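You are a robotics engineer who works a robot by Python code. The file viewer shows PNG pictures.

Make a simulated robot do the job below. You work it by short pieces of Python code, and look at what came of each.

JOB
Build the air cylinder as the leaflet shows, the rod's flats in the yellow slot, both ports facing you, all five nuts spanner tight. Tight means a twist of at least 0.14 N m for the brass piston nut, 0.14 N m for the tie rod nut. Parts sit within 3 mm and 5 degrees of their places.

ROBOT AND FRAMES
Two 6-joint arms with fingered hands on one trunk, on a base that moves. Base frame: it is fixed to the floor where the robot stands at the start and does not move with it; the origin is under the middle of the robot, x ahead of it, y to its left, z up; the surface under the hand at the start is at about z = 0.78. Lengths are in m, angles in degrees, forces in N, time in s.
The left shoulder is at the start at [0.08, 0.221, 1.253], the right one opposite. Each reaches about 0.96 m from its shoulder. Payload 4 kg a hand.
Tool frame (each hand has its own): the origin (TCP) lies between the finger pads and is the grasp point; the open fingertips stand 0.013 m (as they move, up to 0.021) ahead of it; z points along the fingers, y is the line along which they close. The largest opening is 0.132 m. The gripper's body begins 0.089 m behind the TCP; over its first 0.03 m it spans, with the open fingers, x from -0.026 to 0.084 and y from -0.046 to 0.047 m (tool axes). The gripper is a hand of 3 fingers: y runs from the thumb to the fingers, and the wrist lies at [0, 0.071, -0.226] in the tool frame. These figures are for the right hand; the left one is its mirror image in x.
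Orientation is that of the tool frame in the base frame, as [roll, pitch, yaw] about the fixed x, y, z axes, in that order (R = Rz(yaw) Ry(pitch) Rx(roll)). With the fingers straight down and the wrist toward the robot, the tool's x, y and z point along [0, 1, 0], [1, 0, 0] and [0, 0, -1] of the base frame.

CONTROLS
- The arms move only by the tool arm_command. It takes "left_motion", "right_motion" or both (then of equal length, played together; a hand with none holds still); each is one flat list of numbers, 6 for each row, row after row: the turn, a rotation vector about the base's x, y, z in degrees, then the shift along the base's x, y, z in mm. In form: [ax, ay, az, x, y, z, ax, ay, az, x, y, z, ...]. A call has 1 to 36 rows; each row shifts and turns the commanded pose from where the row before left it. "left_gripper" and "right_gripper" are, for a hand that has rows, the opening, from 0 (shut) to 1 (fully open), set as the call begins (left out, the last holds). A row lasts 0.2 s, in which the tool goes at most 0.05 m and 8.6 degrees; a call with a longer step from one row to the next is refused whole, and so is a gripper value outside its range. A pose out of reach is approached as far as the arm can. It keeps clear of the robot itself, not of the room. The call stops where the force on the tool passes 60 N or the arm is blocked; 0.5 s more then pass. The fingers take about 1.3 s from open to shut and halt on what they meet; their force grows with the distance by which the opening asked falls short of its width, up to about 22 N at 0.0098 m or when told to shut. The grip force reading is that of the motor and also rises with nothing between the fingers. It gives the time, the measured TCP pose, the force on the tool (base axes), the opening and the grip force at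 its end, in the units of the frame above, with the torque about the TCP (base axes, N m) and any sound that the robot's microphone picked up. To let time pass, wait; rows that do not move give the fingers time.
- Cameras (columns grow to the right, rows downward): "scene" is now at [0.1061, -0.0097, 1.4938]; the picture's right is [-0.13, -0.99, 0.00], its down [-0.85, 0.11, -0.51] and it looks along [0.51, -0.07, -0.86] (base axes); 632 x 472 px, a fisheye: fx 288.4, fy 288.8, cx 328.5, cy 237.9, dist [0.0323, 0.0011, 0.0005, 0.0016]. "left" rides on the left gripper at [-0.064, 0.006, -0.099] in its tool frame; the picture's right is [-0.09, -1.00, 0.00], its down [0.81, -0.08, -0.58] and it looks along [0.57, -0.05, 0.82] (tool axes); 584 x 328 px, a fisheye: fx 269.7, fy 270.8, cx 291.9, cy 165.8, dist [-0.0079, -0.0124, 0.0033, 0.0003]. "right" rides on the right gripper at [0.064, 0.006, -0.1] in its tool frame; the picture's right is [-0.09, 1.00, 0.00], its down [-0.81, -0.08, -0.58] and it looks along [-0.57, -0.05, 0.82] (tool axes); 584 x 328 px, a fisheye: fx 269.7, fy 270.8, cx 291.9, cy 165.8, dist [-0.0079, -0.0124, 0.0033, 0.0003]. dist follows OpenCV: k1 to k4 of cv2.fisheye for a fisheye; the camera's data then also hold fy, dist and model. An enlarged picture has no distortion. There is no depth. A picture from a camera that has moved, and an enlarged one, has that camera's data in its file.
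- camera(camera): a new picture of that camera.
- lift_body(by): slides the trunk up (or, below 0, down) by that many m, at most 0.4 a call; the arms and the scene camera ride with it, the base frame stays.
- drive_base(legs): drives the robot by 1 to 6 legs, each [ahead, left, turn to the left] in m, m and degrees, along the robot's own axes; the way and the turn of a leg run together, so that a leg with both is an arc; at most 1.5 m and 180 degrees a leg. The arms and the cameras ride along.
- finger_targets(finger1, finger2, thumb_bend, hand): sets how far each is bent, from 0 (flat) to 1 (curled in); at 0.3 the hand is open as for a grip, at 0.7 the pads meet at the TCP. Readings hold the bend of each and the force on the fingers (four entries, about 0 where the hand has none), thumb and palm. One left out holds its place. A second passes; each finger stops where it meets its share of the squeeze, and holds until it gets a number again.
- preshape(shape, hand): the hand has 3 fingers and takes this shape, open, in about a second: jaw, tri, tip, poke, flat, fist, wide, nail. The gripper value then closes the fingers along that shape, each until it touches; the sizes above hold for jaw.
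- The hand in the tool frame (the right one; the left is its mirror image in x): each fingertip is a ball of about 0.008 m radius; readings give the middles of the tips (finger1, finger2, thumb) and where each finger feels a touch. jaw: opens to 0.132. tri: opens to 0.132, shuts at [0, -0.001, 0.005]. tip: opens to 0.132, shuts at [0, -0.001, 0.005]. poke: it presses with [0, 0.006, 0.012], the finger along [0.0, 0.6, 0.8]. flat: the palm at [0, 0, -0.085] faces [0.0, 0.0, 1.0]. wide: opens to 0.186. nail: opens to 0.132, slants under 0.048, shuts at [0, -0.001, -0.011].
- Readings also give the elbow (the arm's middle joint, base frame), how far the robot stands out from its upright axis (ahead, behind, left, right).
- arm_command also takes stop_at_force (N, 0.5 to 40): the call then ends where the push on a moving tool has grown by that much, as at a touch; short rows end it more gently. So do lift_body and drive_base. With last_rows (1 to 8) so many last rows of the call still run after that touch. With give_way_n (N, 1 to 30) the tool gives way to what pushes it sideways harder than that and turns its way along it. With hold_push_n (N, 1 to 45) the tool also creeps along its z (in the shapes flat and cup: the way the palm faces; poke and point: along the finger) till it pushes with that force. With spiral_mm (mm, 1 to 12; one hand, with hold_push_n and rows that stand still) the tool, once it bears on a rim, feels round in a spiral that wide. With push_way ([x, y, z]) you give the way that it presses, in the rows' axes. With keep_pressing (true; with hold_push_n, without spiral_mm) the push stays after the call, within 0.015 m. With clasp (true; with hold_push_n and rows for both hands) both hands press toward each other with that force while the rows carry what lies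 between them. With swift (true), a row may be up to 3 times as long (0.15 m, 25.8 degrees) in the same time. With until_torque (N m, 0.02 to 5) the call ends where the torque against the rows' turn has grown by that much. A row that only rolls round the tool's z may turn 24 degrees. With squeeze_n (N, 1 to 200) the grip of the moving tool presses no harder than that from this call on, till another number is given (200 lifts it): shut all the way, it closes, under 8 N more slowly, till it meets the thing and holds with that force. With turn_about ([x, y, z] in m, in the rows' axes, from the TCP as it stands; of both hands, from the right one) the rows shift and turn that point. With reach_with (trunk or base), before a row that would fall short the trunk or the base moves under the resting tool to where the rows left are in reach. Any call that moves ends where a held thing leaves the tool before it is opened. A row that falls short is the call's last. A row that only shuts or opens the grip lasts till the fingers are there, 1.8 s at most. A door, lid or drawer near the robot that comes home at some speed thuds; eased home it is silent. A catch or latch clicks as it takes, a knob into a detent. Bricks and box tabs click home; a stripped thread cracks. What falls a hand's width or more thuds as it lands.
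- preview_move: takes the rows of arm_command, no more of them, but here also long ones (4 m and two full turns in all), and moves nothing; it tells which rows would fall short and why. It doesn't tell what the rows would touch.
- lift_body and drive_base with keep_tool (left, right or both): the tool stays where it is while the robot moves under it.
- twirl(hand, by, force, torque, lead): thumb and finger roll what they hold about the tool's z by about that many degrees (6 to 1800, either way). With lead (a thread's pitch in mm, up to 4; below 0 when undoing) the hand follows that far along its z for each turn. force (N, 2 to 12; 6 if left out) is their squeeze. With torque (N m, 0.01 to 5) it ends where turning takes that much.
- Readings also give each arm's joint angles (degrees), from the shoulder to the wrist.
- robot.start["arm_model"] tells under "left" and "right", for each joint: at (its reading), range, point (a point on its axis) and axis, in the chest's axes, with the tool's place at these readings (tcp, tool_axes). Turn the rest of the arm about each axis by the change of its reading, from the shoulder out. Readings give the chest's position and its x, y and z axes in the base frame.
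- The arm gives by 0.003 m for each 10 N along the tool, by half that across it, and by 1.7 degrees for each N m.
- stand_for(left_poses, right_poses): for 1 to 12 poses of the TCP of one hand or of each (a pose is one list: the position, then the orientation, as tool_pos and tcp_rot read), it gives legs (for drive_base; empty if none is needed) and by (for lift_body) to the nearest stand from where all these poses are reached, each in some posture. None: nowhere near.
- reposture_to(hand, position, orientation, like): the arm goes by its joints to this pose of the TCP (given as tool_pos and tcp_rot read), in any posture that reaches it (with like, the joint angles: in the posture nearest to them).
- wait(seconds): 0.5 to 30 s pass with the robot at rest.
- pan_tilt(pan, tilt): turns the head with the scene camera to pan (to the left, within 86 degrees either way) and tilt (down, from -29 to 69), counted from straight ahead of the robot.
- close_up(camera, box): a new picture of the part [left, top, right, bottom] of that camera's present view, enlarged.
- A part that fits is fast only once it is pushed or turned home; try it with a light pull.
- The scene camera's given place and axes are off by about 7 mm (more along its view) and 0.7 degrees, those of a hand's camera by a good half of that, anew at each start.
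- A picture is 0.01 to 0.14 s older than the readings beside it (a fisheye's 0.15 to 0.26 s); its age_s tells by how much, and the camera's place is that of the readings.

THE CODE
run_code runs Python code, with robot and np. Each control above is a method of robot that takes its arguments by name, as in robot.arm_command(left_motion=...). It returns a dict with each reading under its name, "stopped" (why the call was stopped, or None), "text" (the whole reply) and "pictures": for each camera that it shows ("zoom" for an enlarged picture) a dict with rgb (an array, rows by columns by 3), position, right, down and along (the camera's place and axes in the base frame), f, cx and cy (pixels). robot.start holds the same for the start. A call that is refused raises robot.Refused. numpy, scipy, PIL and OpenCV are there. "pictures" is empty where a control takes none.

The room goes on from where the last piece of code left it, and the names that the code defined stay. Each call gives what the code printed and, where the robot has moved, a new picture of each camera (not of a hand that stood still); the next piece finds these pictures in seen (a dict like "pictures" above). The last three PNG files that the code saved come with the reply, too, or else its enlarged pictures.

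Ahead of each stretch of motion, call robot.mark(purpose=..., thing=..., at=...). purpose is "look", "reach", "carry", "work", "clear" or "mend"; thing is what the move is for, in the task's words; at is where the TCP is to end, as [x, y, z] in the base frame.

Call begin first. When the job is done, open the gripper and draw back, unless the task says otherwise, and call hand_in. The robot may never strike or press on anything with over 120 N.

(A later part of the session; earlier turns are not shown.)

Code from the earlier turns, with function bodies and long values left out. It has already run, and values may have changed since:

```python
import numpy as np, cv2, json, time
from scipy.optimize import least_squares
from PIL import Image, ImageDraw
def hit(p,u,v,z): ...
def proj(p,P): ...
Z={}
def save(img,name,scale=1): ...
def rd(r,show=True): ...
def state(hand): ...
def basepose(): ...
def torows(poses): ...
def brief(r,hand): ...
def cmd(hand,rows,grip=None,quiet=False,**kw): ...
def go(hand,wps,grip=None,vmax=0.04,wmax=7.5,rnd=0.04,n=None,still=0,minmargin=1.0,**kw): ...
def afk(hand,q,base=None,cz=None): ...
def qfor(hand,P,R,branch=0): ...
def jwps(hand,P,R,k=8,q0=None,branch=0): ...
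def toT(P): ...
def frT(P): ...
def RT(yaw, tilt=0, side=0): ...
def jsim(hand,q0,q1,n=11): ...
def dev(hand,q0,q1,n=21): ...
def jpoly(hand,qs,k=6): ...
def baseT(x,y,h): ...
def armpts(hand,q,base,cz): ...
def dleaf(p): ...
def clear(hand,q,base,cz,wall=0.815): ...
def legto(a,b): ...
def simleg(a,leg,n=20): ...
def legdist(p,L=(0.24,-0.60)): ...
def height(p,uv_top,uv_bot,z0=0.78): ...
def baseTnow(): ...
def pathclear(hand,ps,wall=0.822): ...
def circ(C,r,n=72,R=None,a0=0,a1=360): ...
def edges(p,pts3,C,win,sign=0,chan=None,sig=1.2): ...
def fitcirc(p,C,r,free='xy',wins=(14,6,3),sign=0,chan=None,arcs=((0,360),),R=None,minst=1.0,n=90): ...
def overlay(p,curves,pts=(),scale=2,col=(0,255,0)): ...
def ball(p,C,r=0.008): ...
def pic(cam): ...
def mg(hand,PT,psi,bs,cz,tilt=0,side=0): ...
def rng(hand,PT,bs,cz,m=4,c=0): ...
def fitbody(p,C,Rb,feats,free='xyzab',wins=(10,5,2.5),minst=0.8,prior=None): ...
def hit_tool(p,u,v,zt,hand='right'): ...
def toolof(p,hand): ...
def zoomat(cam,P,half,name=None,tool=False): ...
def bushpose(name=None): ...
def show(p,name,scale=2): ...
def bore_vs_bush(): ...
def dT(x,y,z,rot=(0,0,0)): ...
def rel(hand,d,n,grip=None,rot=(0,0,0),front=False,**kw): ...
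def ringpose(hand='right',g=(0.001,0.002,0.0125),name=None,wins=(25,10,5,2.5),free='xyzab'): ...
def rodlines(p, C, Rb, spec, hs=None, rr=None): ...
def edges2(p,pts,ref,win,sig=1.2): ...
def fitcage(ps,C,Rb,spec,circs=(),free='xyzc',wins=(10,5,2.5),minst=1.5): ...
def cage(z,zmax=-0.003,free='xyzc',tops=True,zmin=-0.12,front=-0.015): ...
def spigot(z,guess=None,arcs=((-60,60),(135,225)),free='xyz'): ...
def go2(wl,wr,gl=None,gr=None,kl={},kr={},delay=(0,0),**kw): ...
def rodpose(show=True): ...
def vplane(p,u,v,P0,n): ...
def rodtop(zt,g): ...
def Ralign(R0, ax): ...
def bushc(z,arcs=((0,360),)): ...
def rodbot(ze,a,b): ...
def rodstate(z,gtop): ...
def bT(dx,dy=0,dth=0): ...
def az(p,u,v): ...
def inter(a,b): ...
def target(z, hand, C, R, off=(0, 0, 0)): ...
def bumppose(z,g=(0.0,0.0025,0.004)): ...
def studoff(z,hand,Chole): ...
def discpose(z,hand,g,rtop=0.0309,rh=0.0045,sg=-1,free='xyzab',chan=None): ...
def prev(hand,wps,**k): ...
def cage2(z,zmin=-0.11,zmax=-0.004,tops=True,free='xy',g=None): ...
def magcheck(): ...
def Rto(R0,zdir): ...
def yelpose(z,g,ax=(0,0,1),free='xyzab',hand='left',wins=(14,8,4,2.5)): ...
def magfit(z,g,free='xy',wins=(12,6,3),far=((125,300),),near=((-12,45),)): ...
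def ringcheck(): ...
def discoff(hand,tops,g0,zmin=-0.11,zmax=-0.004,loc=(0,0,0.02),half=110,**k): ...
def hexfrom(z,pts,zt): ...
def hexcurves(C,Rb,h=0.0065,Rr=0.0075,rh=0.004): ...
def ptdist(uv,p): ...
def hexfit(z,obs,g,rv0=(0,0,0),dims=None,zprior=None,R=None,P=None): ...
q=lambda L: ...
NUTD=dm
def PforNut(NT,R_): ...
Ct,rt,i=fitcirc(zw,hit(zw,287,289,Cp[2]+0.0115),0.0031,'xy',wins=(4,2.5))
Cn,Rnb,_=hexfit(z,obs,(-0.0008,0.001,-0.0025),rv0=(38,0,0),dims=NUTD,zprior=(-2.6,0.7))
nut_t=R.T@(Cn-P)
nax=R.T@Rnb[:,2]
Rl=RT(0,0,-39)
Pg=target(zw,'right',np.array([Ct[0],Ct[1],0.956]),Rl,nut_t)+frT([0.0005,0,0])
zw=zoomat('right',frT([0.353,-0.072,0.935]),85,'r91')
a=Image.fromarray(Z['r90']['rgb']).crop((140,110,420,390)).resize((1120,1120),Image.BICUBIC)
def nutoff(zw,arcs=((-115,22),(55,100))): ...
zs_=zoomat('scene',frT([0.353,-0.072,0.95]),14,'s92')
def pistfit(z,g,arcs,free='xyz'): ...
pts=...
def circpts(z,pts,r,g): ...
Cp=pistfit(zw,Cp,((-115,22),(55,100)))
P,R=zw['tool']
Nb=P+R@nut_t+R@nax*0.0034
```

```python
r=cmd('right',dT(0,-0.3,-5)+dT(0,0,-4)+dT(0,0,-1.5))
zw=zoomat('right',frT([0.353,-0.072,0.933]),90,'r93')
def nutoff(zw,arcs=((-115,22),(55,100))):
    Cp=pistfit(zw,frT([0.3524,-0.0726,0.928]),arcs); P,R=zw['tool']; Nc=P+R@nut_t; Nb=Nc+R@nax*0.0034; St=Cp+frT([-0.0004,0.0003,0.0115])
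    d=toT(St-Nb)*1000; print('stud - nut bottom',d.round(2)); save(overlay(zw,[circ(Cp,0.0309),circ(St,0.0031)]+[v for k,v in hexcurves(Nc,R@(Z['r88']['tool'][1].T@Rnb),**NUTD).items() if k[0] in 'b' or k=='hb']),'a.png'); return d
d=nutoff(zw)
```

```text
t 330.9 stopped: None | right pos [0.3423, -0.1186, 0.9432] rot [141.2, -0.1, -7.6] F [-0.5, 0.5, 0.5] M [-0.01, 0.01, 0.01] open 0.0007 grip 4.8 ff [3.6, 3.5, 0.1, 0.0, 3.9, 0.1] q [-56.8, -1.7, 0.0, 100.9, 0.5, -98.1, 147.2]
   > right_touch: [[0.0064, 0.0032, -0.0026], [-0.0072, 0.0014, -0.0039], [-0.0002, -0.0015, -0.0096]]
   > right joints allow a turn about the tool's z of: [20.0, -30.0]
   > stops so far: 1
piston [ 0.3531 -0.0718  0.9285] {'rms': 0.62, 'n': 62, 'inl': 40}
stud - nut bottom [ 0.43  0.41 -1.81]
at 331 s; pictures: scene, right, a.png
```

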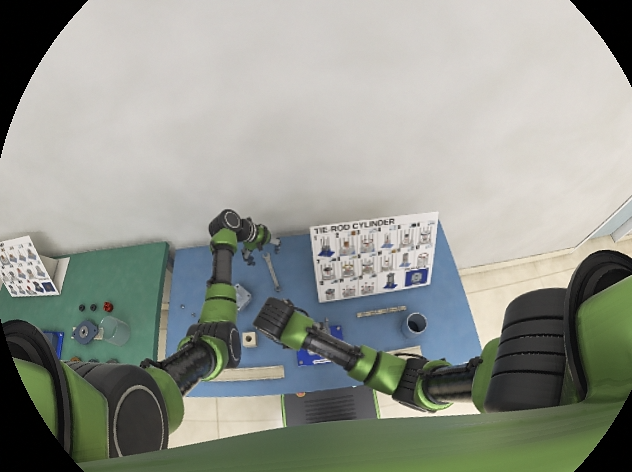

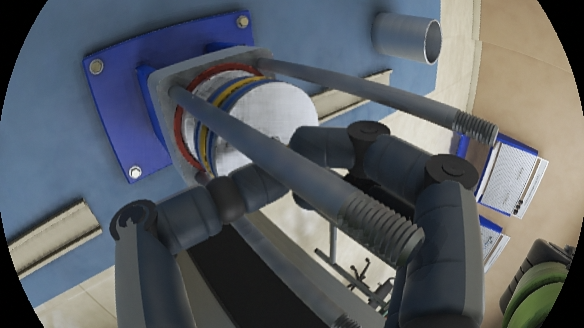

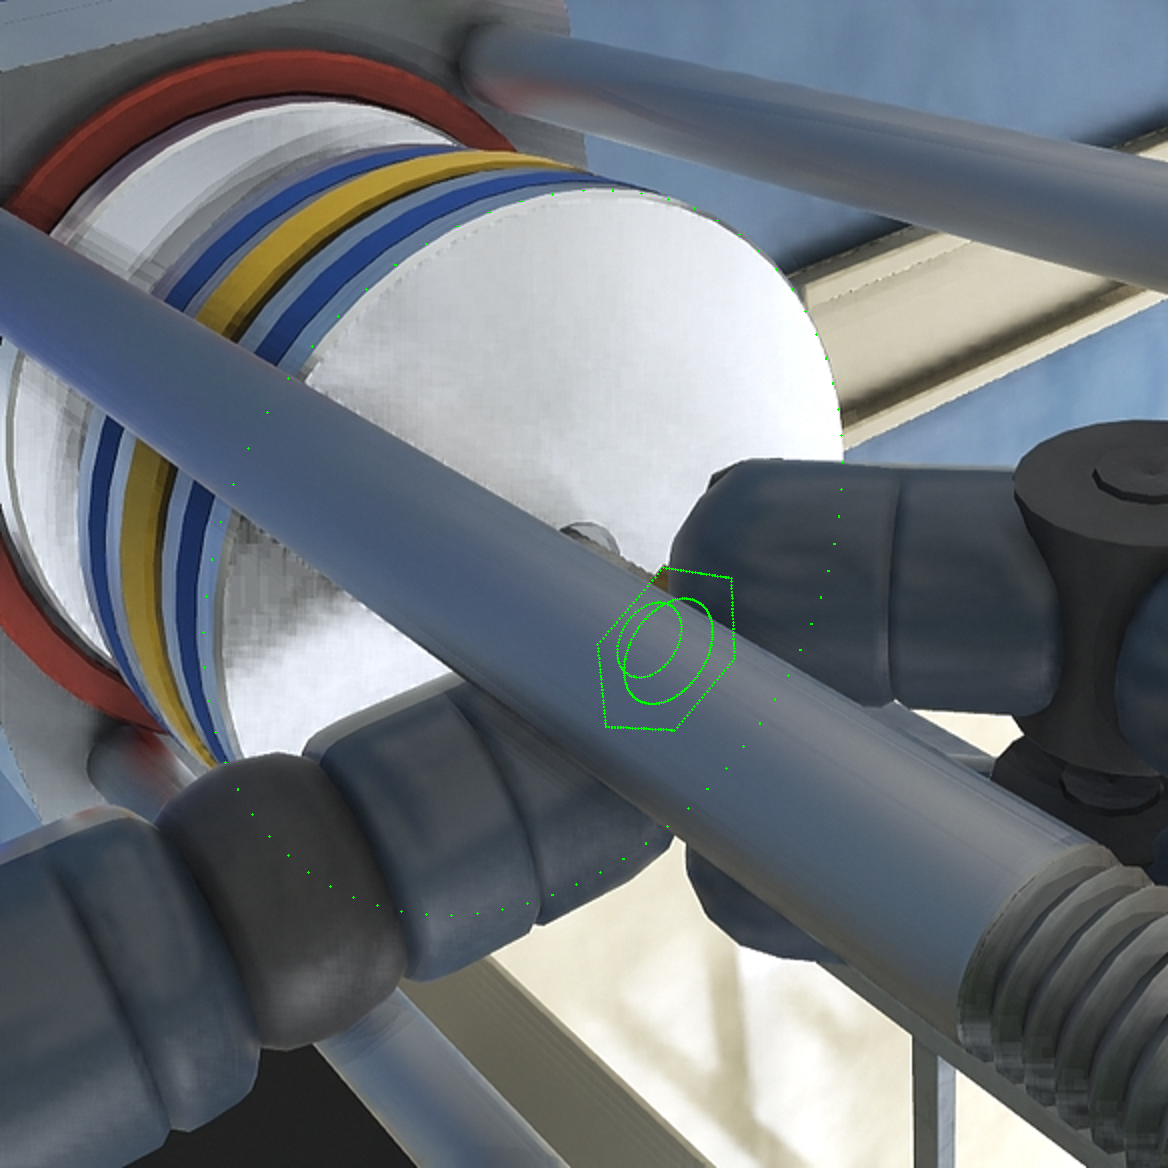

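```python
r=cmd('right',dT(0,0,-1)*9,stop_at_force=2.5); print(r['right_fingertips'])
zw=zoomat('right',frT([0.353,-0.072,0.933]),90,'r94'); d=nutoff(zw,arcs=((-115,10),))
```

```text
t 333.1 stopped: stopped in row 9 (right hand): the force on the tool changed by as much as was asked; the commanded pose now lies on the row's line, as far along as the tool got | right pos [0.3419, -0.1186, 0.9388] rot [141.2, 0.0, -7.6] F [-0.1, 0.0, 0.2] M [-0.02, 0.01, -0.01] open 0.0009 grip 5.0 ff [4.7, 5.1, 0.0, 0.1, 4.2, 0.1] q [-56.8, -1.9, 0.0, 100.3, 0.5, -97.3, 147.2]
   > right_touch: [[0.0074, 0.003, -0.0042], [-0.0066, 0.0026, -0.0053], [-0.0006, -0.0023, -0.0087]]
   > right joints allow a turn about the tool's z of: [20.0, -40.0]
   > stops so far: 1
   > stopped in row 9 (right hand): the force on the tool changed by as much as was asked; the commanded pose now lies on the row's line, as far along as the tool got
[[0.0114, 0.0094, -0.0115], [-0.0116, 0.0085, -0.011], [-0.0003, -0.0071, -0.0138]]
piston [ 0.352  -0.0725  0.928 ] {'rms': 0.41, 'n': 47, 'inl': 36}
stud - nut bottom [0.77 0.54 2.66]
at 333 s; pictures: scene, right, a.png
```

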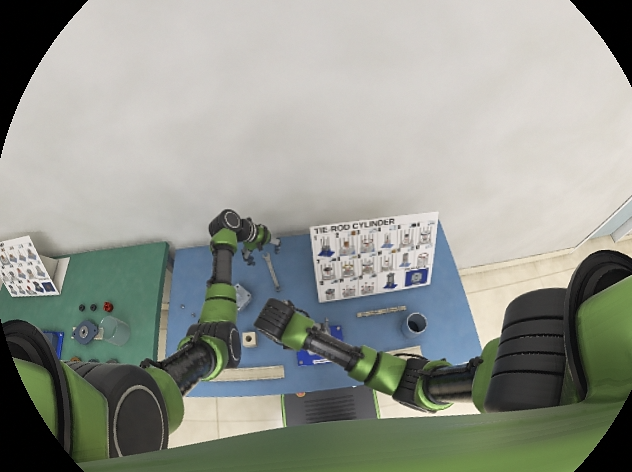

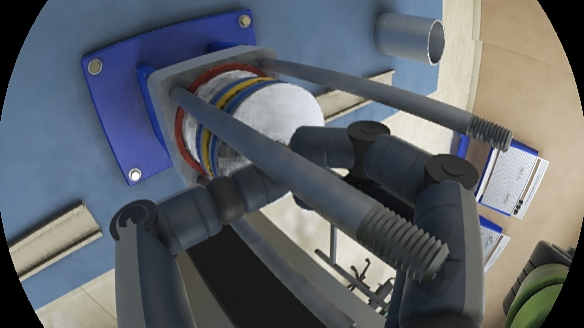

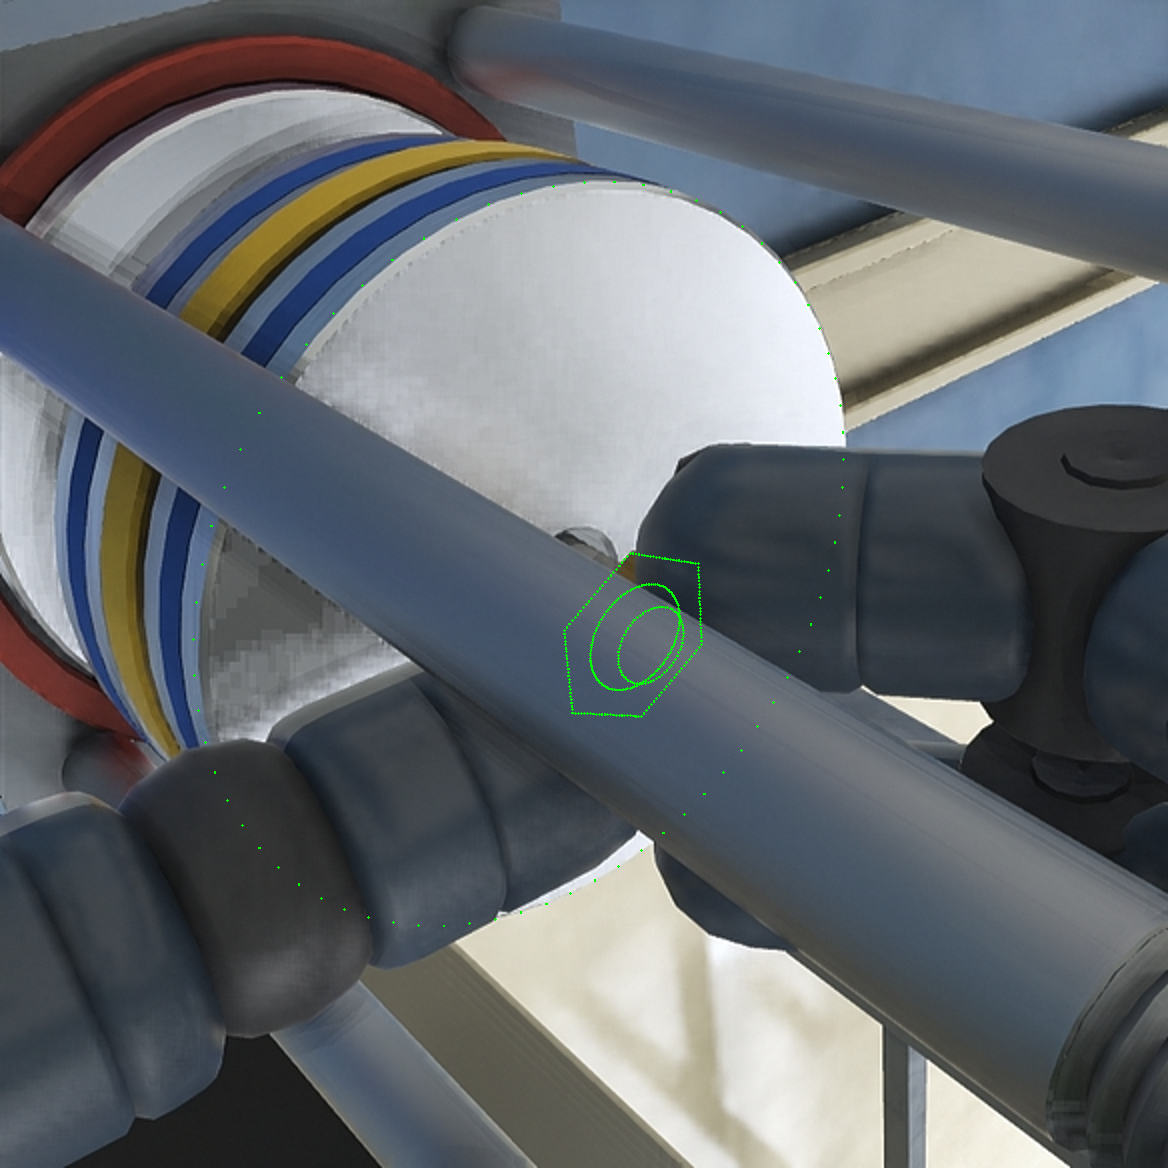

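```python
robot.mark(purpose='work',thing='start the brass nut on its thread',at=[float(x) for x in state('right')[0]])
P,R=state('right'); ta=[float(x) for x in R@nut_t]
r=cmd('right',[0.0]*6+[0,0,-2.0,0,0,0]*3+[0.0]*6,hold_push_n=2,push_way=[0,0,-1],turn_about=ta); print(r['right_fingertips'])
zw=zoomat('right',frT([0.353,-0.072,0.936]),60,'r95')
```

```text
t 334.6 stopped: None | right pos [0.3406, -0.12, 0.9362] rot [141.0, 0.2, -13.6] F [-0.4, -0.6, 1.4] M [0.03, -0.02, 0.01] open 0.001 grip 5.0 ff [5.3, 5.6, 0.0, 0.0, 4.2, 0.0] q [-55.6, -1.1, 0.0, 99.2, 0.5, -97.2, 151.9]
   > right_touch: [[0.0073, 0.0021, -0.004], [-0.0073, 0.0028, -0.0048], [-0.0001, -0.002, -0.0087]]
   > right joints allow a turn about the tool's z of: [20.0, -40.0]
   > stops so far: 1
[[0.0114, 0.0094, -0.0115], [-0.0116, 0.0085, -0.011], [-0.0003, -0.0071, -0.0138]]
at 335 s; pictures: scene, right, 682_zoom.png
```

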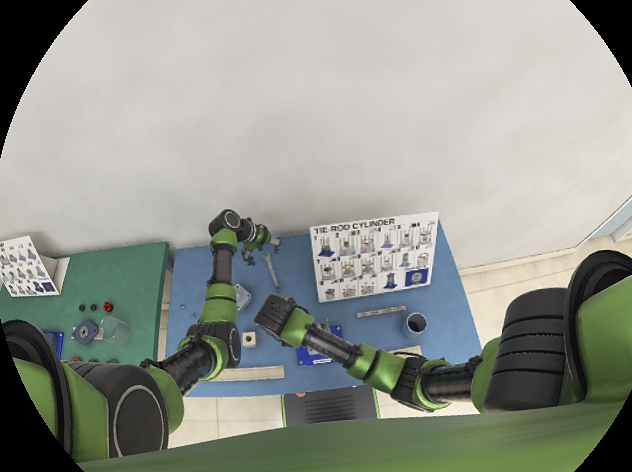

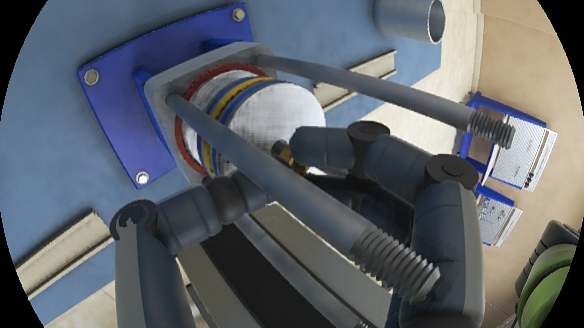

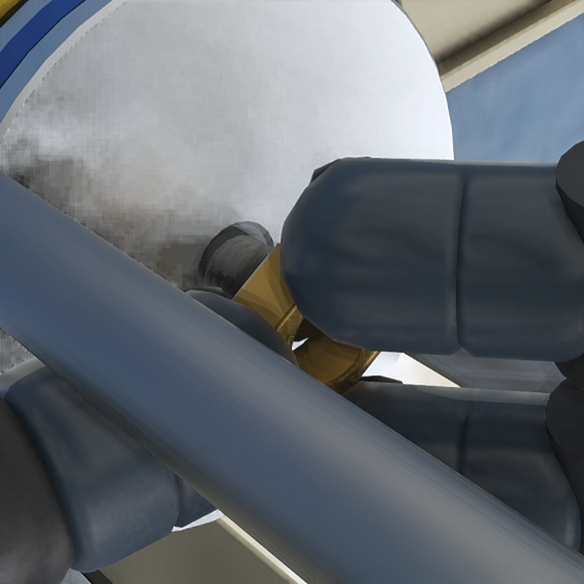

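```python
zw=zoomat('right',frT([0.353,-0.072,0.933]),95,'r96'); d=nutoff(zw,arcs=((-115,15),(60,95),(165,200)))
z=zoomat('right',[0,0.002,-0.008],45,'r97',tool=True)
a=Image.fromarray(z['rgb']).crop((100,70,420,390)).resize((1120,1120),Image.BICUBIC); a.save('b.png')
```

```text
piston [ 0.353  -0.0705  0.928 ] {'rms': 0.49, 'n': 57, 'inl': 39}
stud - nut bottom [1.28 1.   4.49]
at 335 s; pictures: a.png, b.png
```

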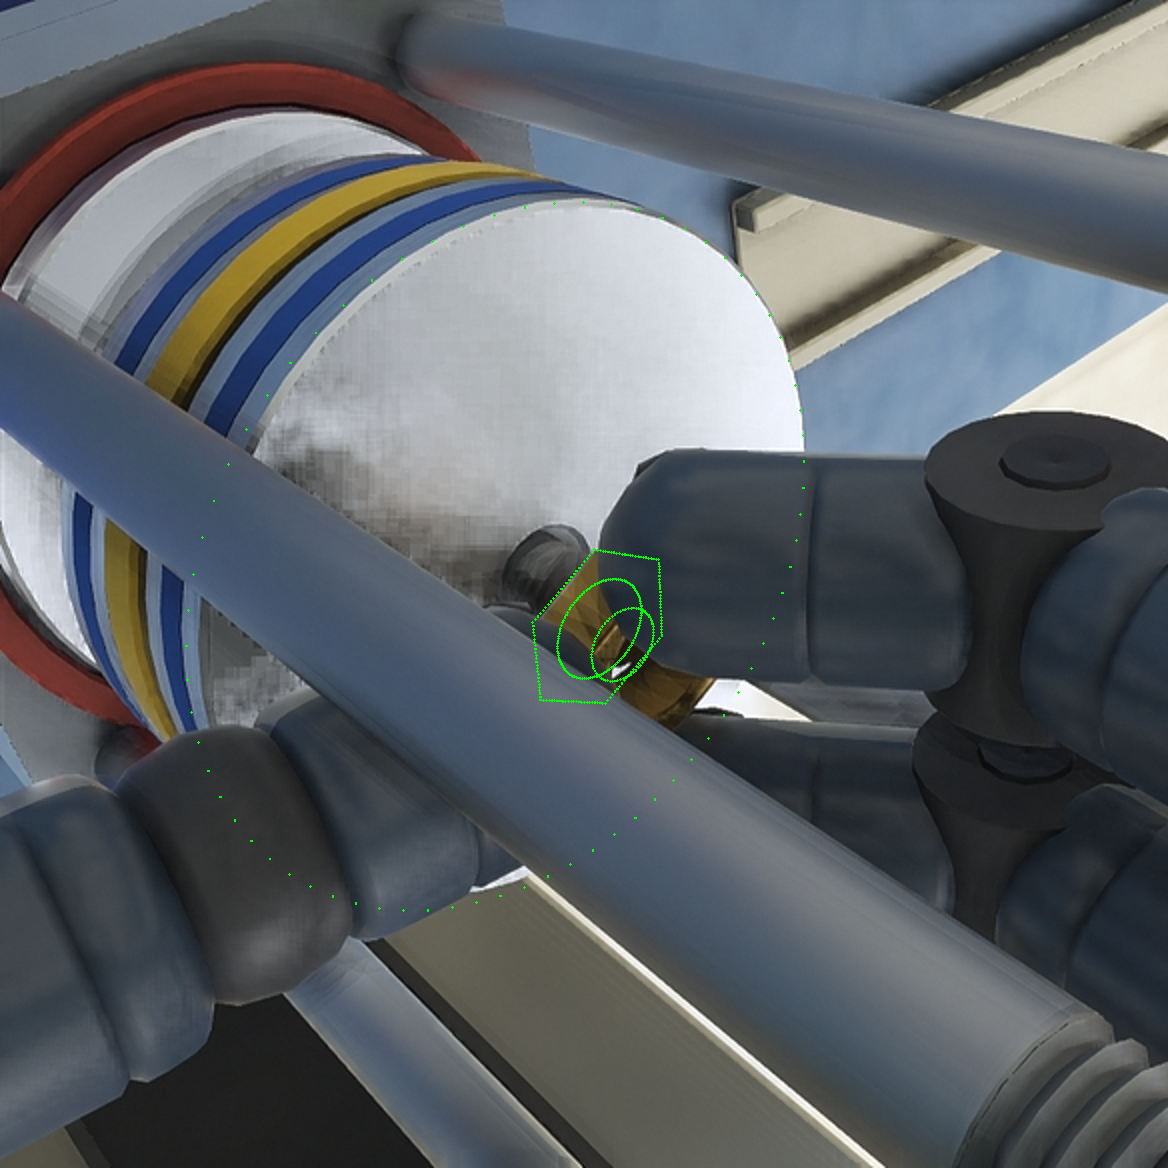

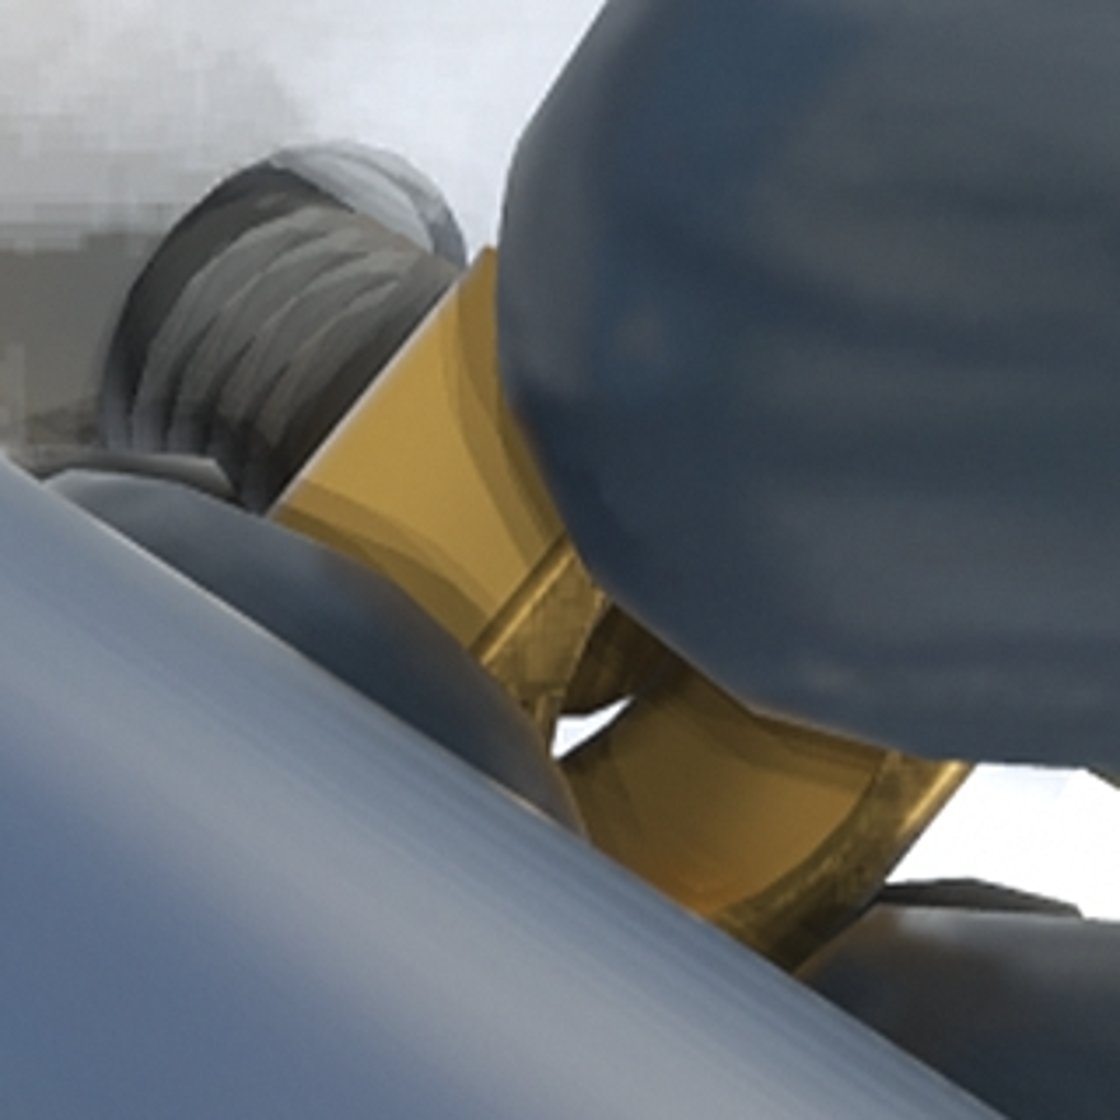

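```python
q2=lambda L:[(u/3.5+100-0.36,v/3.5+70-0.36) for u,v in L]
obs={'b5':q2([(272,512),(380,380),(487,248)]),'t5':q2([(478,652),(570,540)]),'ht':q2([(608,597),(570,675),(552,745),(735,925),(820,860),(865,790),(885,752)]),'hb':q2([(635,697),(605,730),(560,758)]),'t2':q2([(975,765),(888,880)])}
Cn2,Rnb2,_=hexfit(z,obs,(-0.0008,0.001,-0.003),rv0=(35,0,0),dims=NUTD,zprior=(-3,0.7)); print(toT(Cn2),toT(Rnb2[:,2]))
Cp=pistfit(zw,frT([0.353,-0.0705,0.928]),((-115,15),(165,200)))
def circxy(z,pts,r,g):
    def f(x):
        uv=proj(z,circ(np.array(g)+np.r_[x,0]/1000,r,361,None,0,359.9)); return [ptdist(uv,np.array(p)) for p in pts]
    s=least_squares(f,np.zeros(2)); print(np.round(s.fun,1)); return np.array(g)+np.r_[s.x,0]/1000
Hp=circxy(z,q2([(100,400),(135,290),(215,180),(320,141),(420,175),(465,250)]),0.0047,Cp+[0,0,0.0004]); print('hole',toT(Hp))
for h in (0.0105,0.0115,0.0125):
    St=circxy(z,q2([(560,716),(600,712),(640,688),(672,660)]),0.0031,Hp+[0,0,h]); print(h,toT(St))
save(overlay(z,list(hexcurves(Cn2,Rnb2,**NUTD).values())+[circ(Hp,0.0047),circ(St,0.0031)]),'a.png')
```

```text
centre [-0.73  1.17 -2.7 ] rot [37.  -1.3 -0.1] axis [-0.022 -0.601  0.799] {'h': np.float64(0.006778217349581152), 'rh': np.float64(0.004386684094714705)} rms 1.73
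[ 0.3514 -0.0708  0.9392] [-0.0291 -0.0307 -0.9991]
piston [ 0.3522 -0.0722  0.9259] {'rms': 0.46, 'n': 53, 'inl': 39}
[ 1.1 -0.9  1.1 -0.4 -0.5  1.5]
hole [ 0.352  -0.0724  0.9263]
[-0.2  0.4 -0.3  0. ]
0.0105 [ 0.3512 -0.0723  0.9368]
[-0.2  0.4 -0.3  0. ]
0.0115 [ 0.3521 -0.0717  0.9378]
[-0.2  0.4 -0.2 -0. ]
0.0125 [ 0.353  -0.0711  0.9388]
at 335 s; pictures: a.png
```

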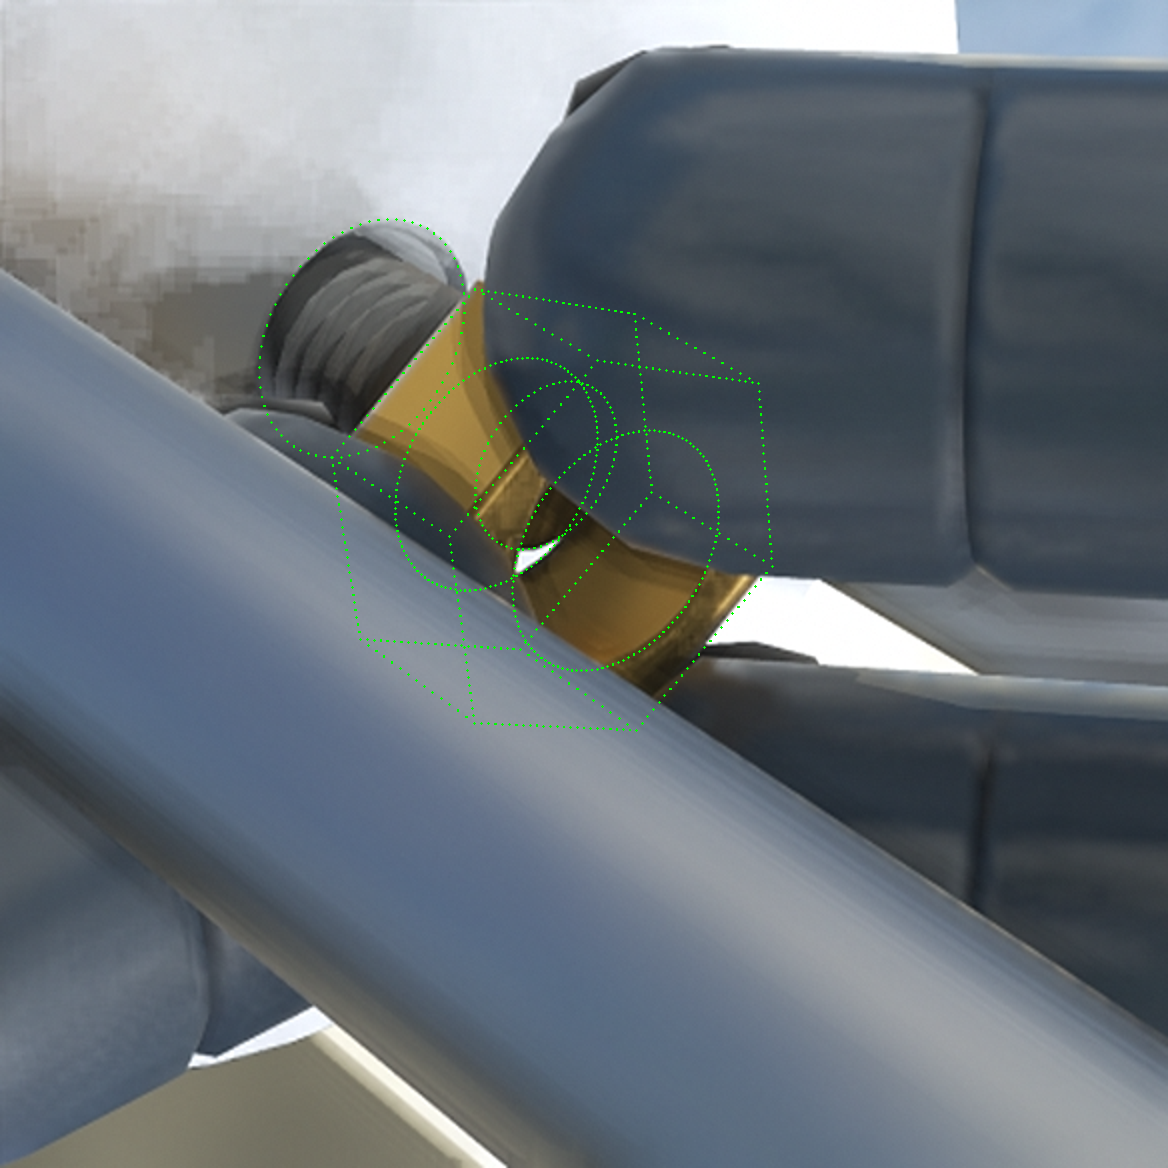

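```python
r=cmd('right',dT(0.1,-0.5,0)*2+[0.0]*6*3,hold_push_n=2.5,push_way=[0,0,-1]); print(r['right_fingertips'])
z=zoomat('right',[0,0.002,-0.008],45,'r98',tool=True)
a=Image.fromarray(z['rgb']).crop((100,70,420,390)).resize((1120,1120),Image.BICUBIC); a.save('b.png')
```

```text
t 336.0 stopped: None | right pos [0.3412, -0.1201, 0.9333] rot [141.0, 0.2, -13.6] F [-0.8, 0.9, -0.1] M [-0.01, 0.0, 0.01] open 0.001 grip 4.9 ff [4.9, 5.3, 0.0, 0.2, 4.3, 0.1] q [-55.4, -1.2, 0.0, 98.8, 0.5, -96.7, 151.7]
   > left_mean force: [0.09, 0.05, -0.02]
   > right_mean force: [-0.52, 0.21, -0.03]
   > right_touch: [[0.0066, 0.0028, -0.0035], [-0.0064, 0.0023, -0.0051], [-0.0004, -0.0018, -0.0088]]
   > right joints allow a turn about the tool's z of: [20.0, -40.0]
   > stops so far: 1
[[0.0114, 0.0094, -0.0115], [-0.0116, 0.0085, -0.011], [-0.0003, -0.0071, -0.0138]]
at 336 s; pictures: scene, b.png
```

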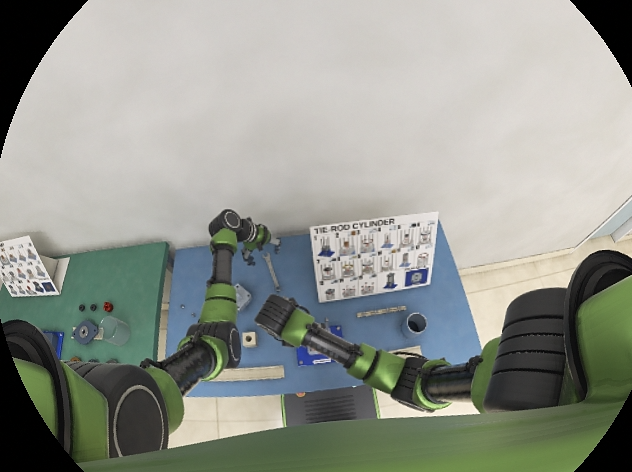

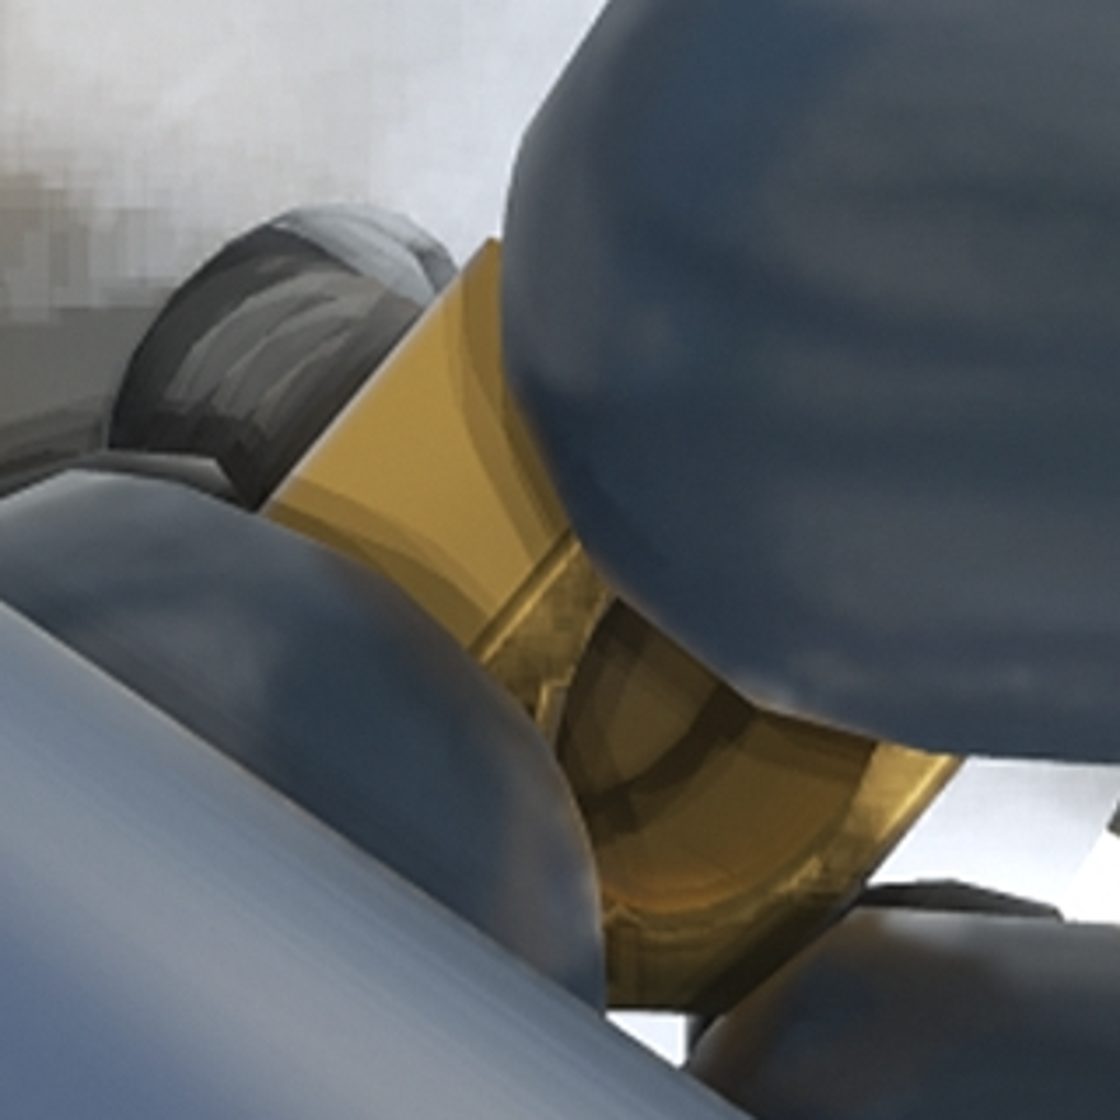

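```python
r=cmd('right',dT(0,0,1)+dT(0,0,1.5),grip=0.16,squeeze_n=200); print(r['right_fingertips'],r['right_finger forces'])
P,R=state('right'); pT=toT(P)
Pg=frT([0.3542,-0.0700,0.938]); print(pT)
r=go('right',[(Pg,RT(2))],wmax=7,vmax=0.01); print(r['right_fingertips'])
z=zoomat('right',[0,0.002,-0.002],50,'r99',tool=True)
```

```text
t 336.9 stopped: None | right pos [0.3412, -0.1203, 0.9358] rot [141.0, 0.2, -13.6] F [0.4, -0.6, 1.0] M [0.02, -0.01, 0.01] open 0.0175 grip 0.2 ff [0.1, 0.1, 0.0, 0.1, 1.2, 0.1] q [-55.5, -1.1, 0.0, 99.2, 0.5, -97.1, 151.8]
   > right_touch: [-, -, [0.0004, -0.0215, -0.0059]]
   > right joints allow a turn about the tool's z of: [20.0, -40.0]
   > stops so far: 1
[[0.0119, 0.0169, -0.011], [-0.0113, 0.017, -0.0109], [0.0, -0.0166, -0.0128]] [0.1, 0.1, 0.0, 0.1, 1.2, 0.1]
[ 0.354  -0.0747  0.9358]
t 339.2 stopped: None | right pos [0.343, -0.1158, 0.9393] rot [-179.9, -0.1, -5.6] F [0.2, 0.2, -0.1] M [0.0, 0.0, -0.03] open 0.021 grip 0.0 ff [0.0, 0.0, 0.0, 0.0, 0.0, 0.0] q [-37.4, -19.0, 0.0, 116.9, 32.7, -74.6, 123.2]
   > right joints allow a turn about the tool's z of: [30.0, -60.0]
   > stops so far: 1
[[0.0117, 0.0189, -0.01], [-0.0118, 0.0191, -0.0103], [-0.0007, -0.0194, -0.0112]]
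at 339 s; pictures: scene, right, 693_zoom.png
```

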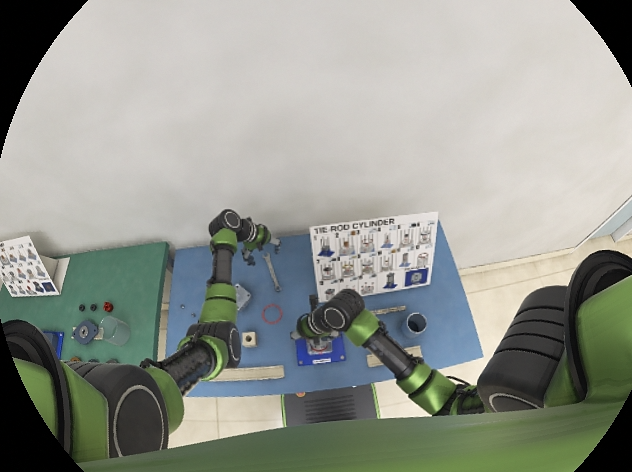

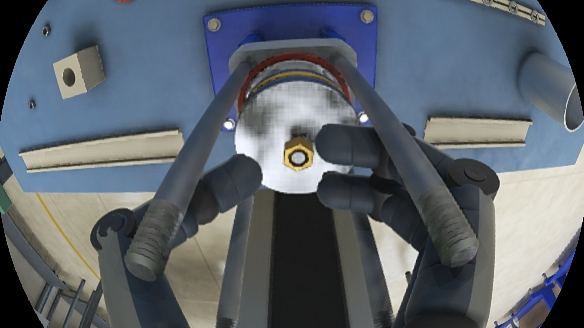

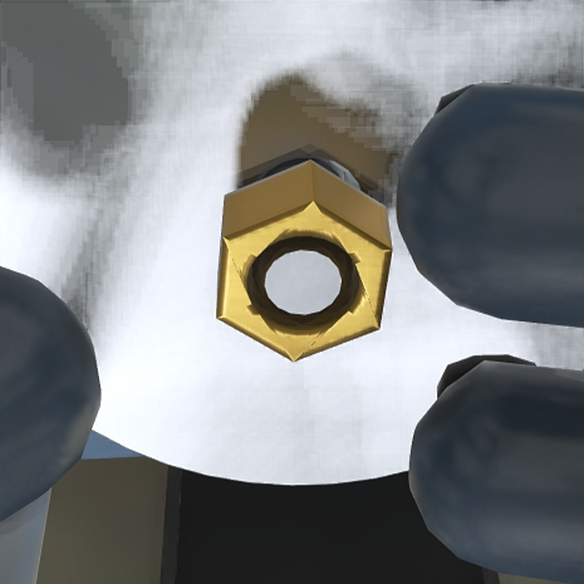

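```python
def nutcorners(z,pts,zt):
    return hexfrom(z,pts,zt)
obs={'t5':[(229,235),(307,203)],'t0':[(318,205),(385,246)],'t1':[(391,256),(381,322)],'t2':[(372,332),(302,359)],'t3':[(288,357),(224,322)],'t4':[(217,310),(222,245)],'b5':[(230,192),(303,161)],'b0':[(318,164),(380,203)],'ht':[(305,237),(251,281),(300,325),(356,283)]}
Cn3,Rn3,_=hexfit(z,obs,(0,0.003,0.002),rv0=(0,0,8),dims=NUTD); print(toT(Cn3),toT(Rn3[:,0]))
zw=zoomat('right',frT([0.353,-0.072,0.93]),85,'r100'); Cp=pistfit(zw,frT([0.3528,-0.072,0.9285]),((-50,60),(130,200)))
St,_,i=fitcirc(z,hit(z,303,282,Cp[2]+0.0118),0.0031,'xy',wins=(6,3)); print('stud',toT(St), 'tool',toT(z['tool'][0]))
```

```text
centre [-0.91  2.91  3.86] rot [-0.3 -0.6  9.8] axis [-0.01   0.004  1.   ] {'h': np.float64(0.006778217349581152), 'rh': np.float64(0.004386684094714705)} rms 1.67
[ 0.3515 -0.0711  0.9358] [ 0.9908 -0.1353 -0.0083]
piston [ 0.3529 -0.0715  0.9289] {'rms': 0.17, 'n': 66, 'inl': 62}
stud [ 0.3527 -0.0713  0.9407] tool [ 0.3523 -0.0682  0.9396]
at 339 s; pictures: 695_zoom.png
```

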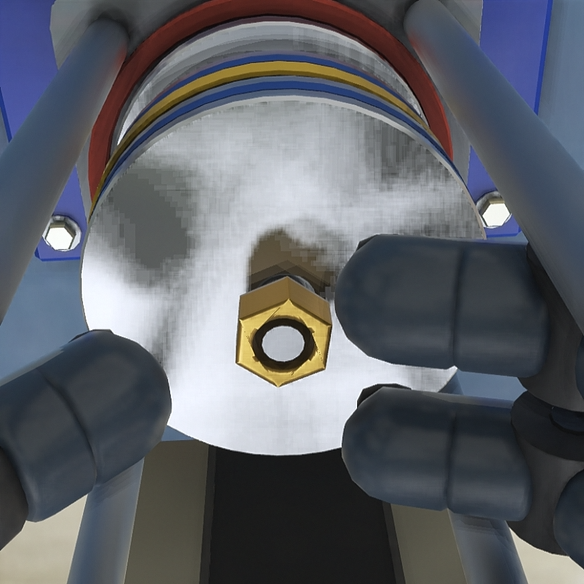

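```python
r=cmd('right',dT(0.3,0,-4)+dT(0,0,-4))
robot.mark(purpose='work',thing='run the brass nut down',at=[float(x) for x in state('right')[0]])
try:
    r=rd(robot.twirl(hand='right',by=6,force=5),False); brief(r,'right'); print(r['right_fingertips'])
except robot.Refused as e: print('refused',e)
z=zoomat('right',[0,0.002,-0.008],50,'r101',tool=True)
```

```text
t 340.1 stopped: None | right pos [0.3424, -0.1149, 0.9306] rot [180.0, 0.0, -5.6] F [-0.1, 0.7, 0.0] M [0.01, 0.02, 0.03] open 0.021 grip 0.0 ff [0.0, 0.0, 0.0, 0.0, 0.0, 0.0] q [-37.5, -19.0, 0.0, 115.6, 32.9, -73.5, 122.6]
   > right joints allow a turn about the tool's z of: [30.0, -60.0]
   > stops so far: 1
t 345.5 stopped: None | right pos [0.3421, -0.1173, 0.9329] rot [179.9, 0.1, -11.2] F [-0.1, -0.3, -0.3] M [0.0, -0.03, 0.0] open 0.0077 grip 0.1 ff [0.1, 0.1, 0.0, 0.0, 0.0, 0.1] q [-38.3, -19.9, 0.0, 116.4, 30.4, -70.0, 128.4]
   > left_mean force: [-0.03, -0.06, -0.12]
   > right_mean force: [0.06, 0.06, 0.54]
   > stops so far: 1
   > fingers rolled: 6.0
   > strokes: 1
[[0.0122, 0.0132, -0.0105], [-0.0116, 0.012, -0.0108], [0.0002, -0.013, -0.0122]]
at 346 s; pictures: scene, right, 699_zoom.png
```

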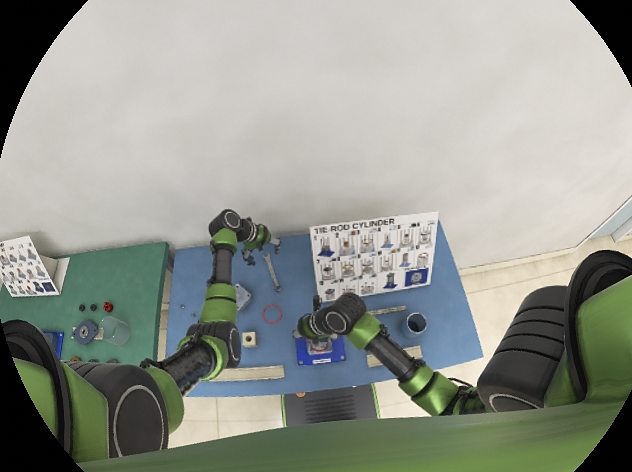

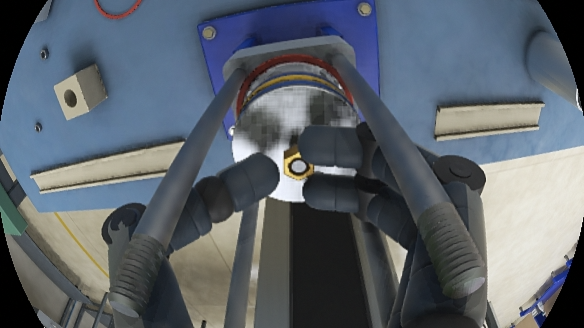

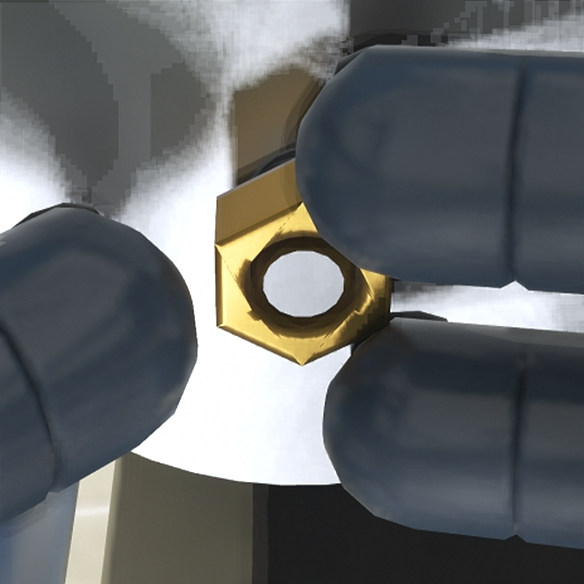

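```python
P,R=state('right'); pT=toT(P)
r=go('right',[(frT([pT[0],pT[1],0.957]),RT(0))],grip=0.3,vmax=0.01)
r=rd(robot.finger_targets(finger1=0.3,finger2=0.3,thumb_bend=0.39,hand='right'),False); brief(r,'right'); print(r['right_fingertips'],r['right_bend'])
z=zoomat('right',[0,-0.03,0.0],130,'r102',tool=True)
zs_=zoomat('scene',frT([0.353,-0.072,0.97]),22,'s102')
```

```text
t 346.8 stopped: None | right pos [0.342, -0.1148, 0.9566] rot [-180.0, -0.2, -8.0] F [-0.2, 0.7, -0.3] M [-0.01, 0.0, 0.0] open 0.0396 grip 0.1 ff [0.0, 0.0, 0.0, 0.0, 0.0, 0.0] q [-37.9, -19.4, 0.0, 120.0, 31.1, -75.2, 127.3]
   > right joints allow a turn about the tool's z of: [30.0, -60.0]
   > stops so far: 1
t 348.2 stopped: None | right pos [0.342, -0.1152, 0.9566] rot [179.9, -0.2, -8.0] F [0.5, 0.3, -0.9] M [-0.04, 0.02, 0.02] open 0.0774 grip 0.1 ff [0.1, 0.0, 0.1, 0.0, 0.0, 0.1] q [-37.9, -19.4, 0.0, 120.0, 31.1, -75.2, 127.2]
   > left_mean force: [0.09, 0.14, -0.03]
   > right_mean force: [-0.09, 0.0, -0.02]
   > stops so far: 1
[[0.0122, 0.0384, 0.0018], [-0.0121, 0.0389, 0.0029], [0.0006, -0.0529, 0.0037]] [0.52, 0.52, 0.44]
at 348 s; pictures: scene, right, 704_zoom.png, 706_zoom.png
```

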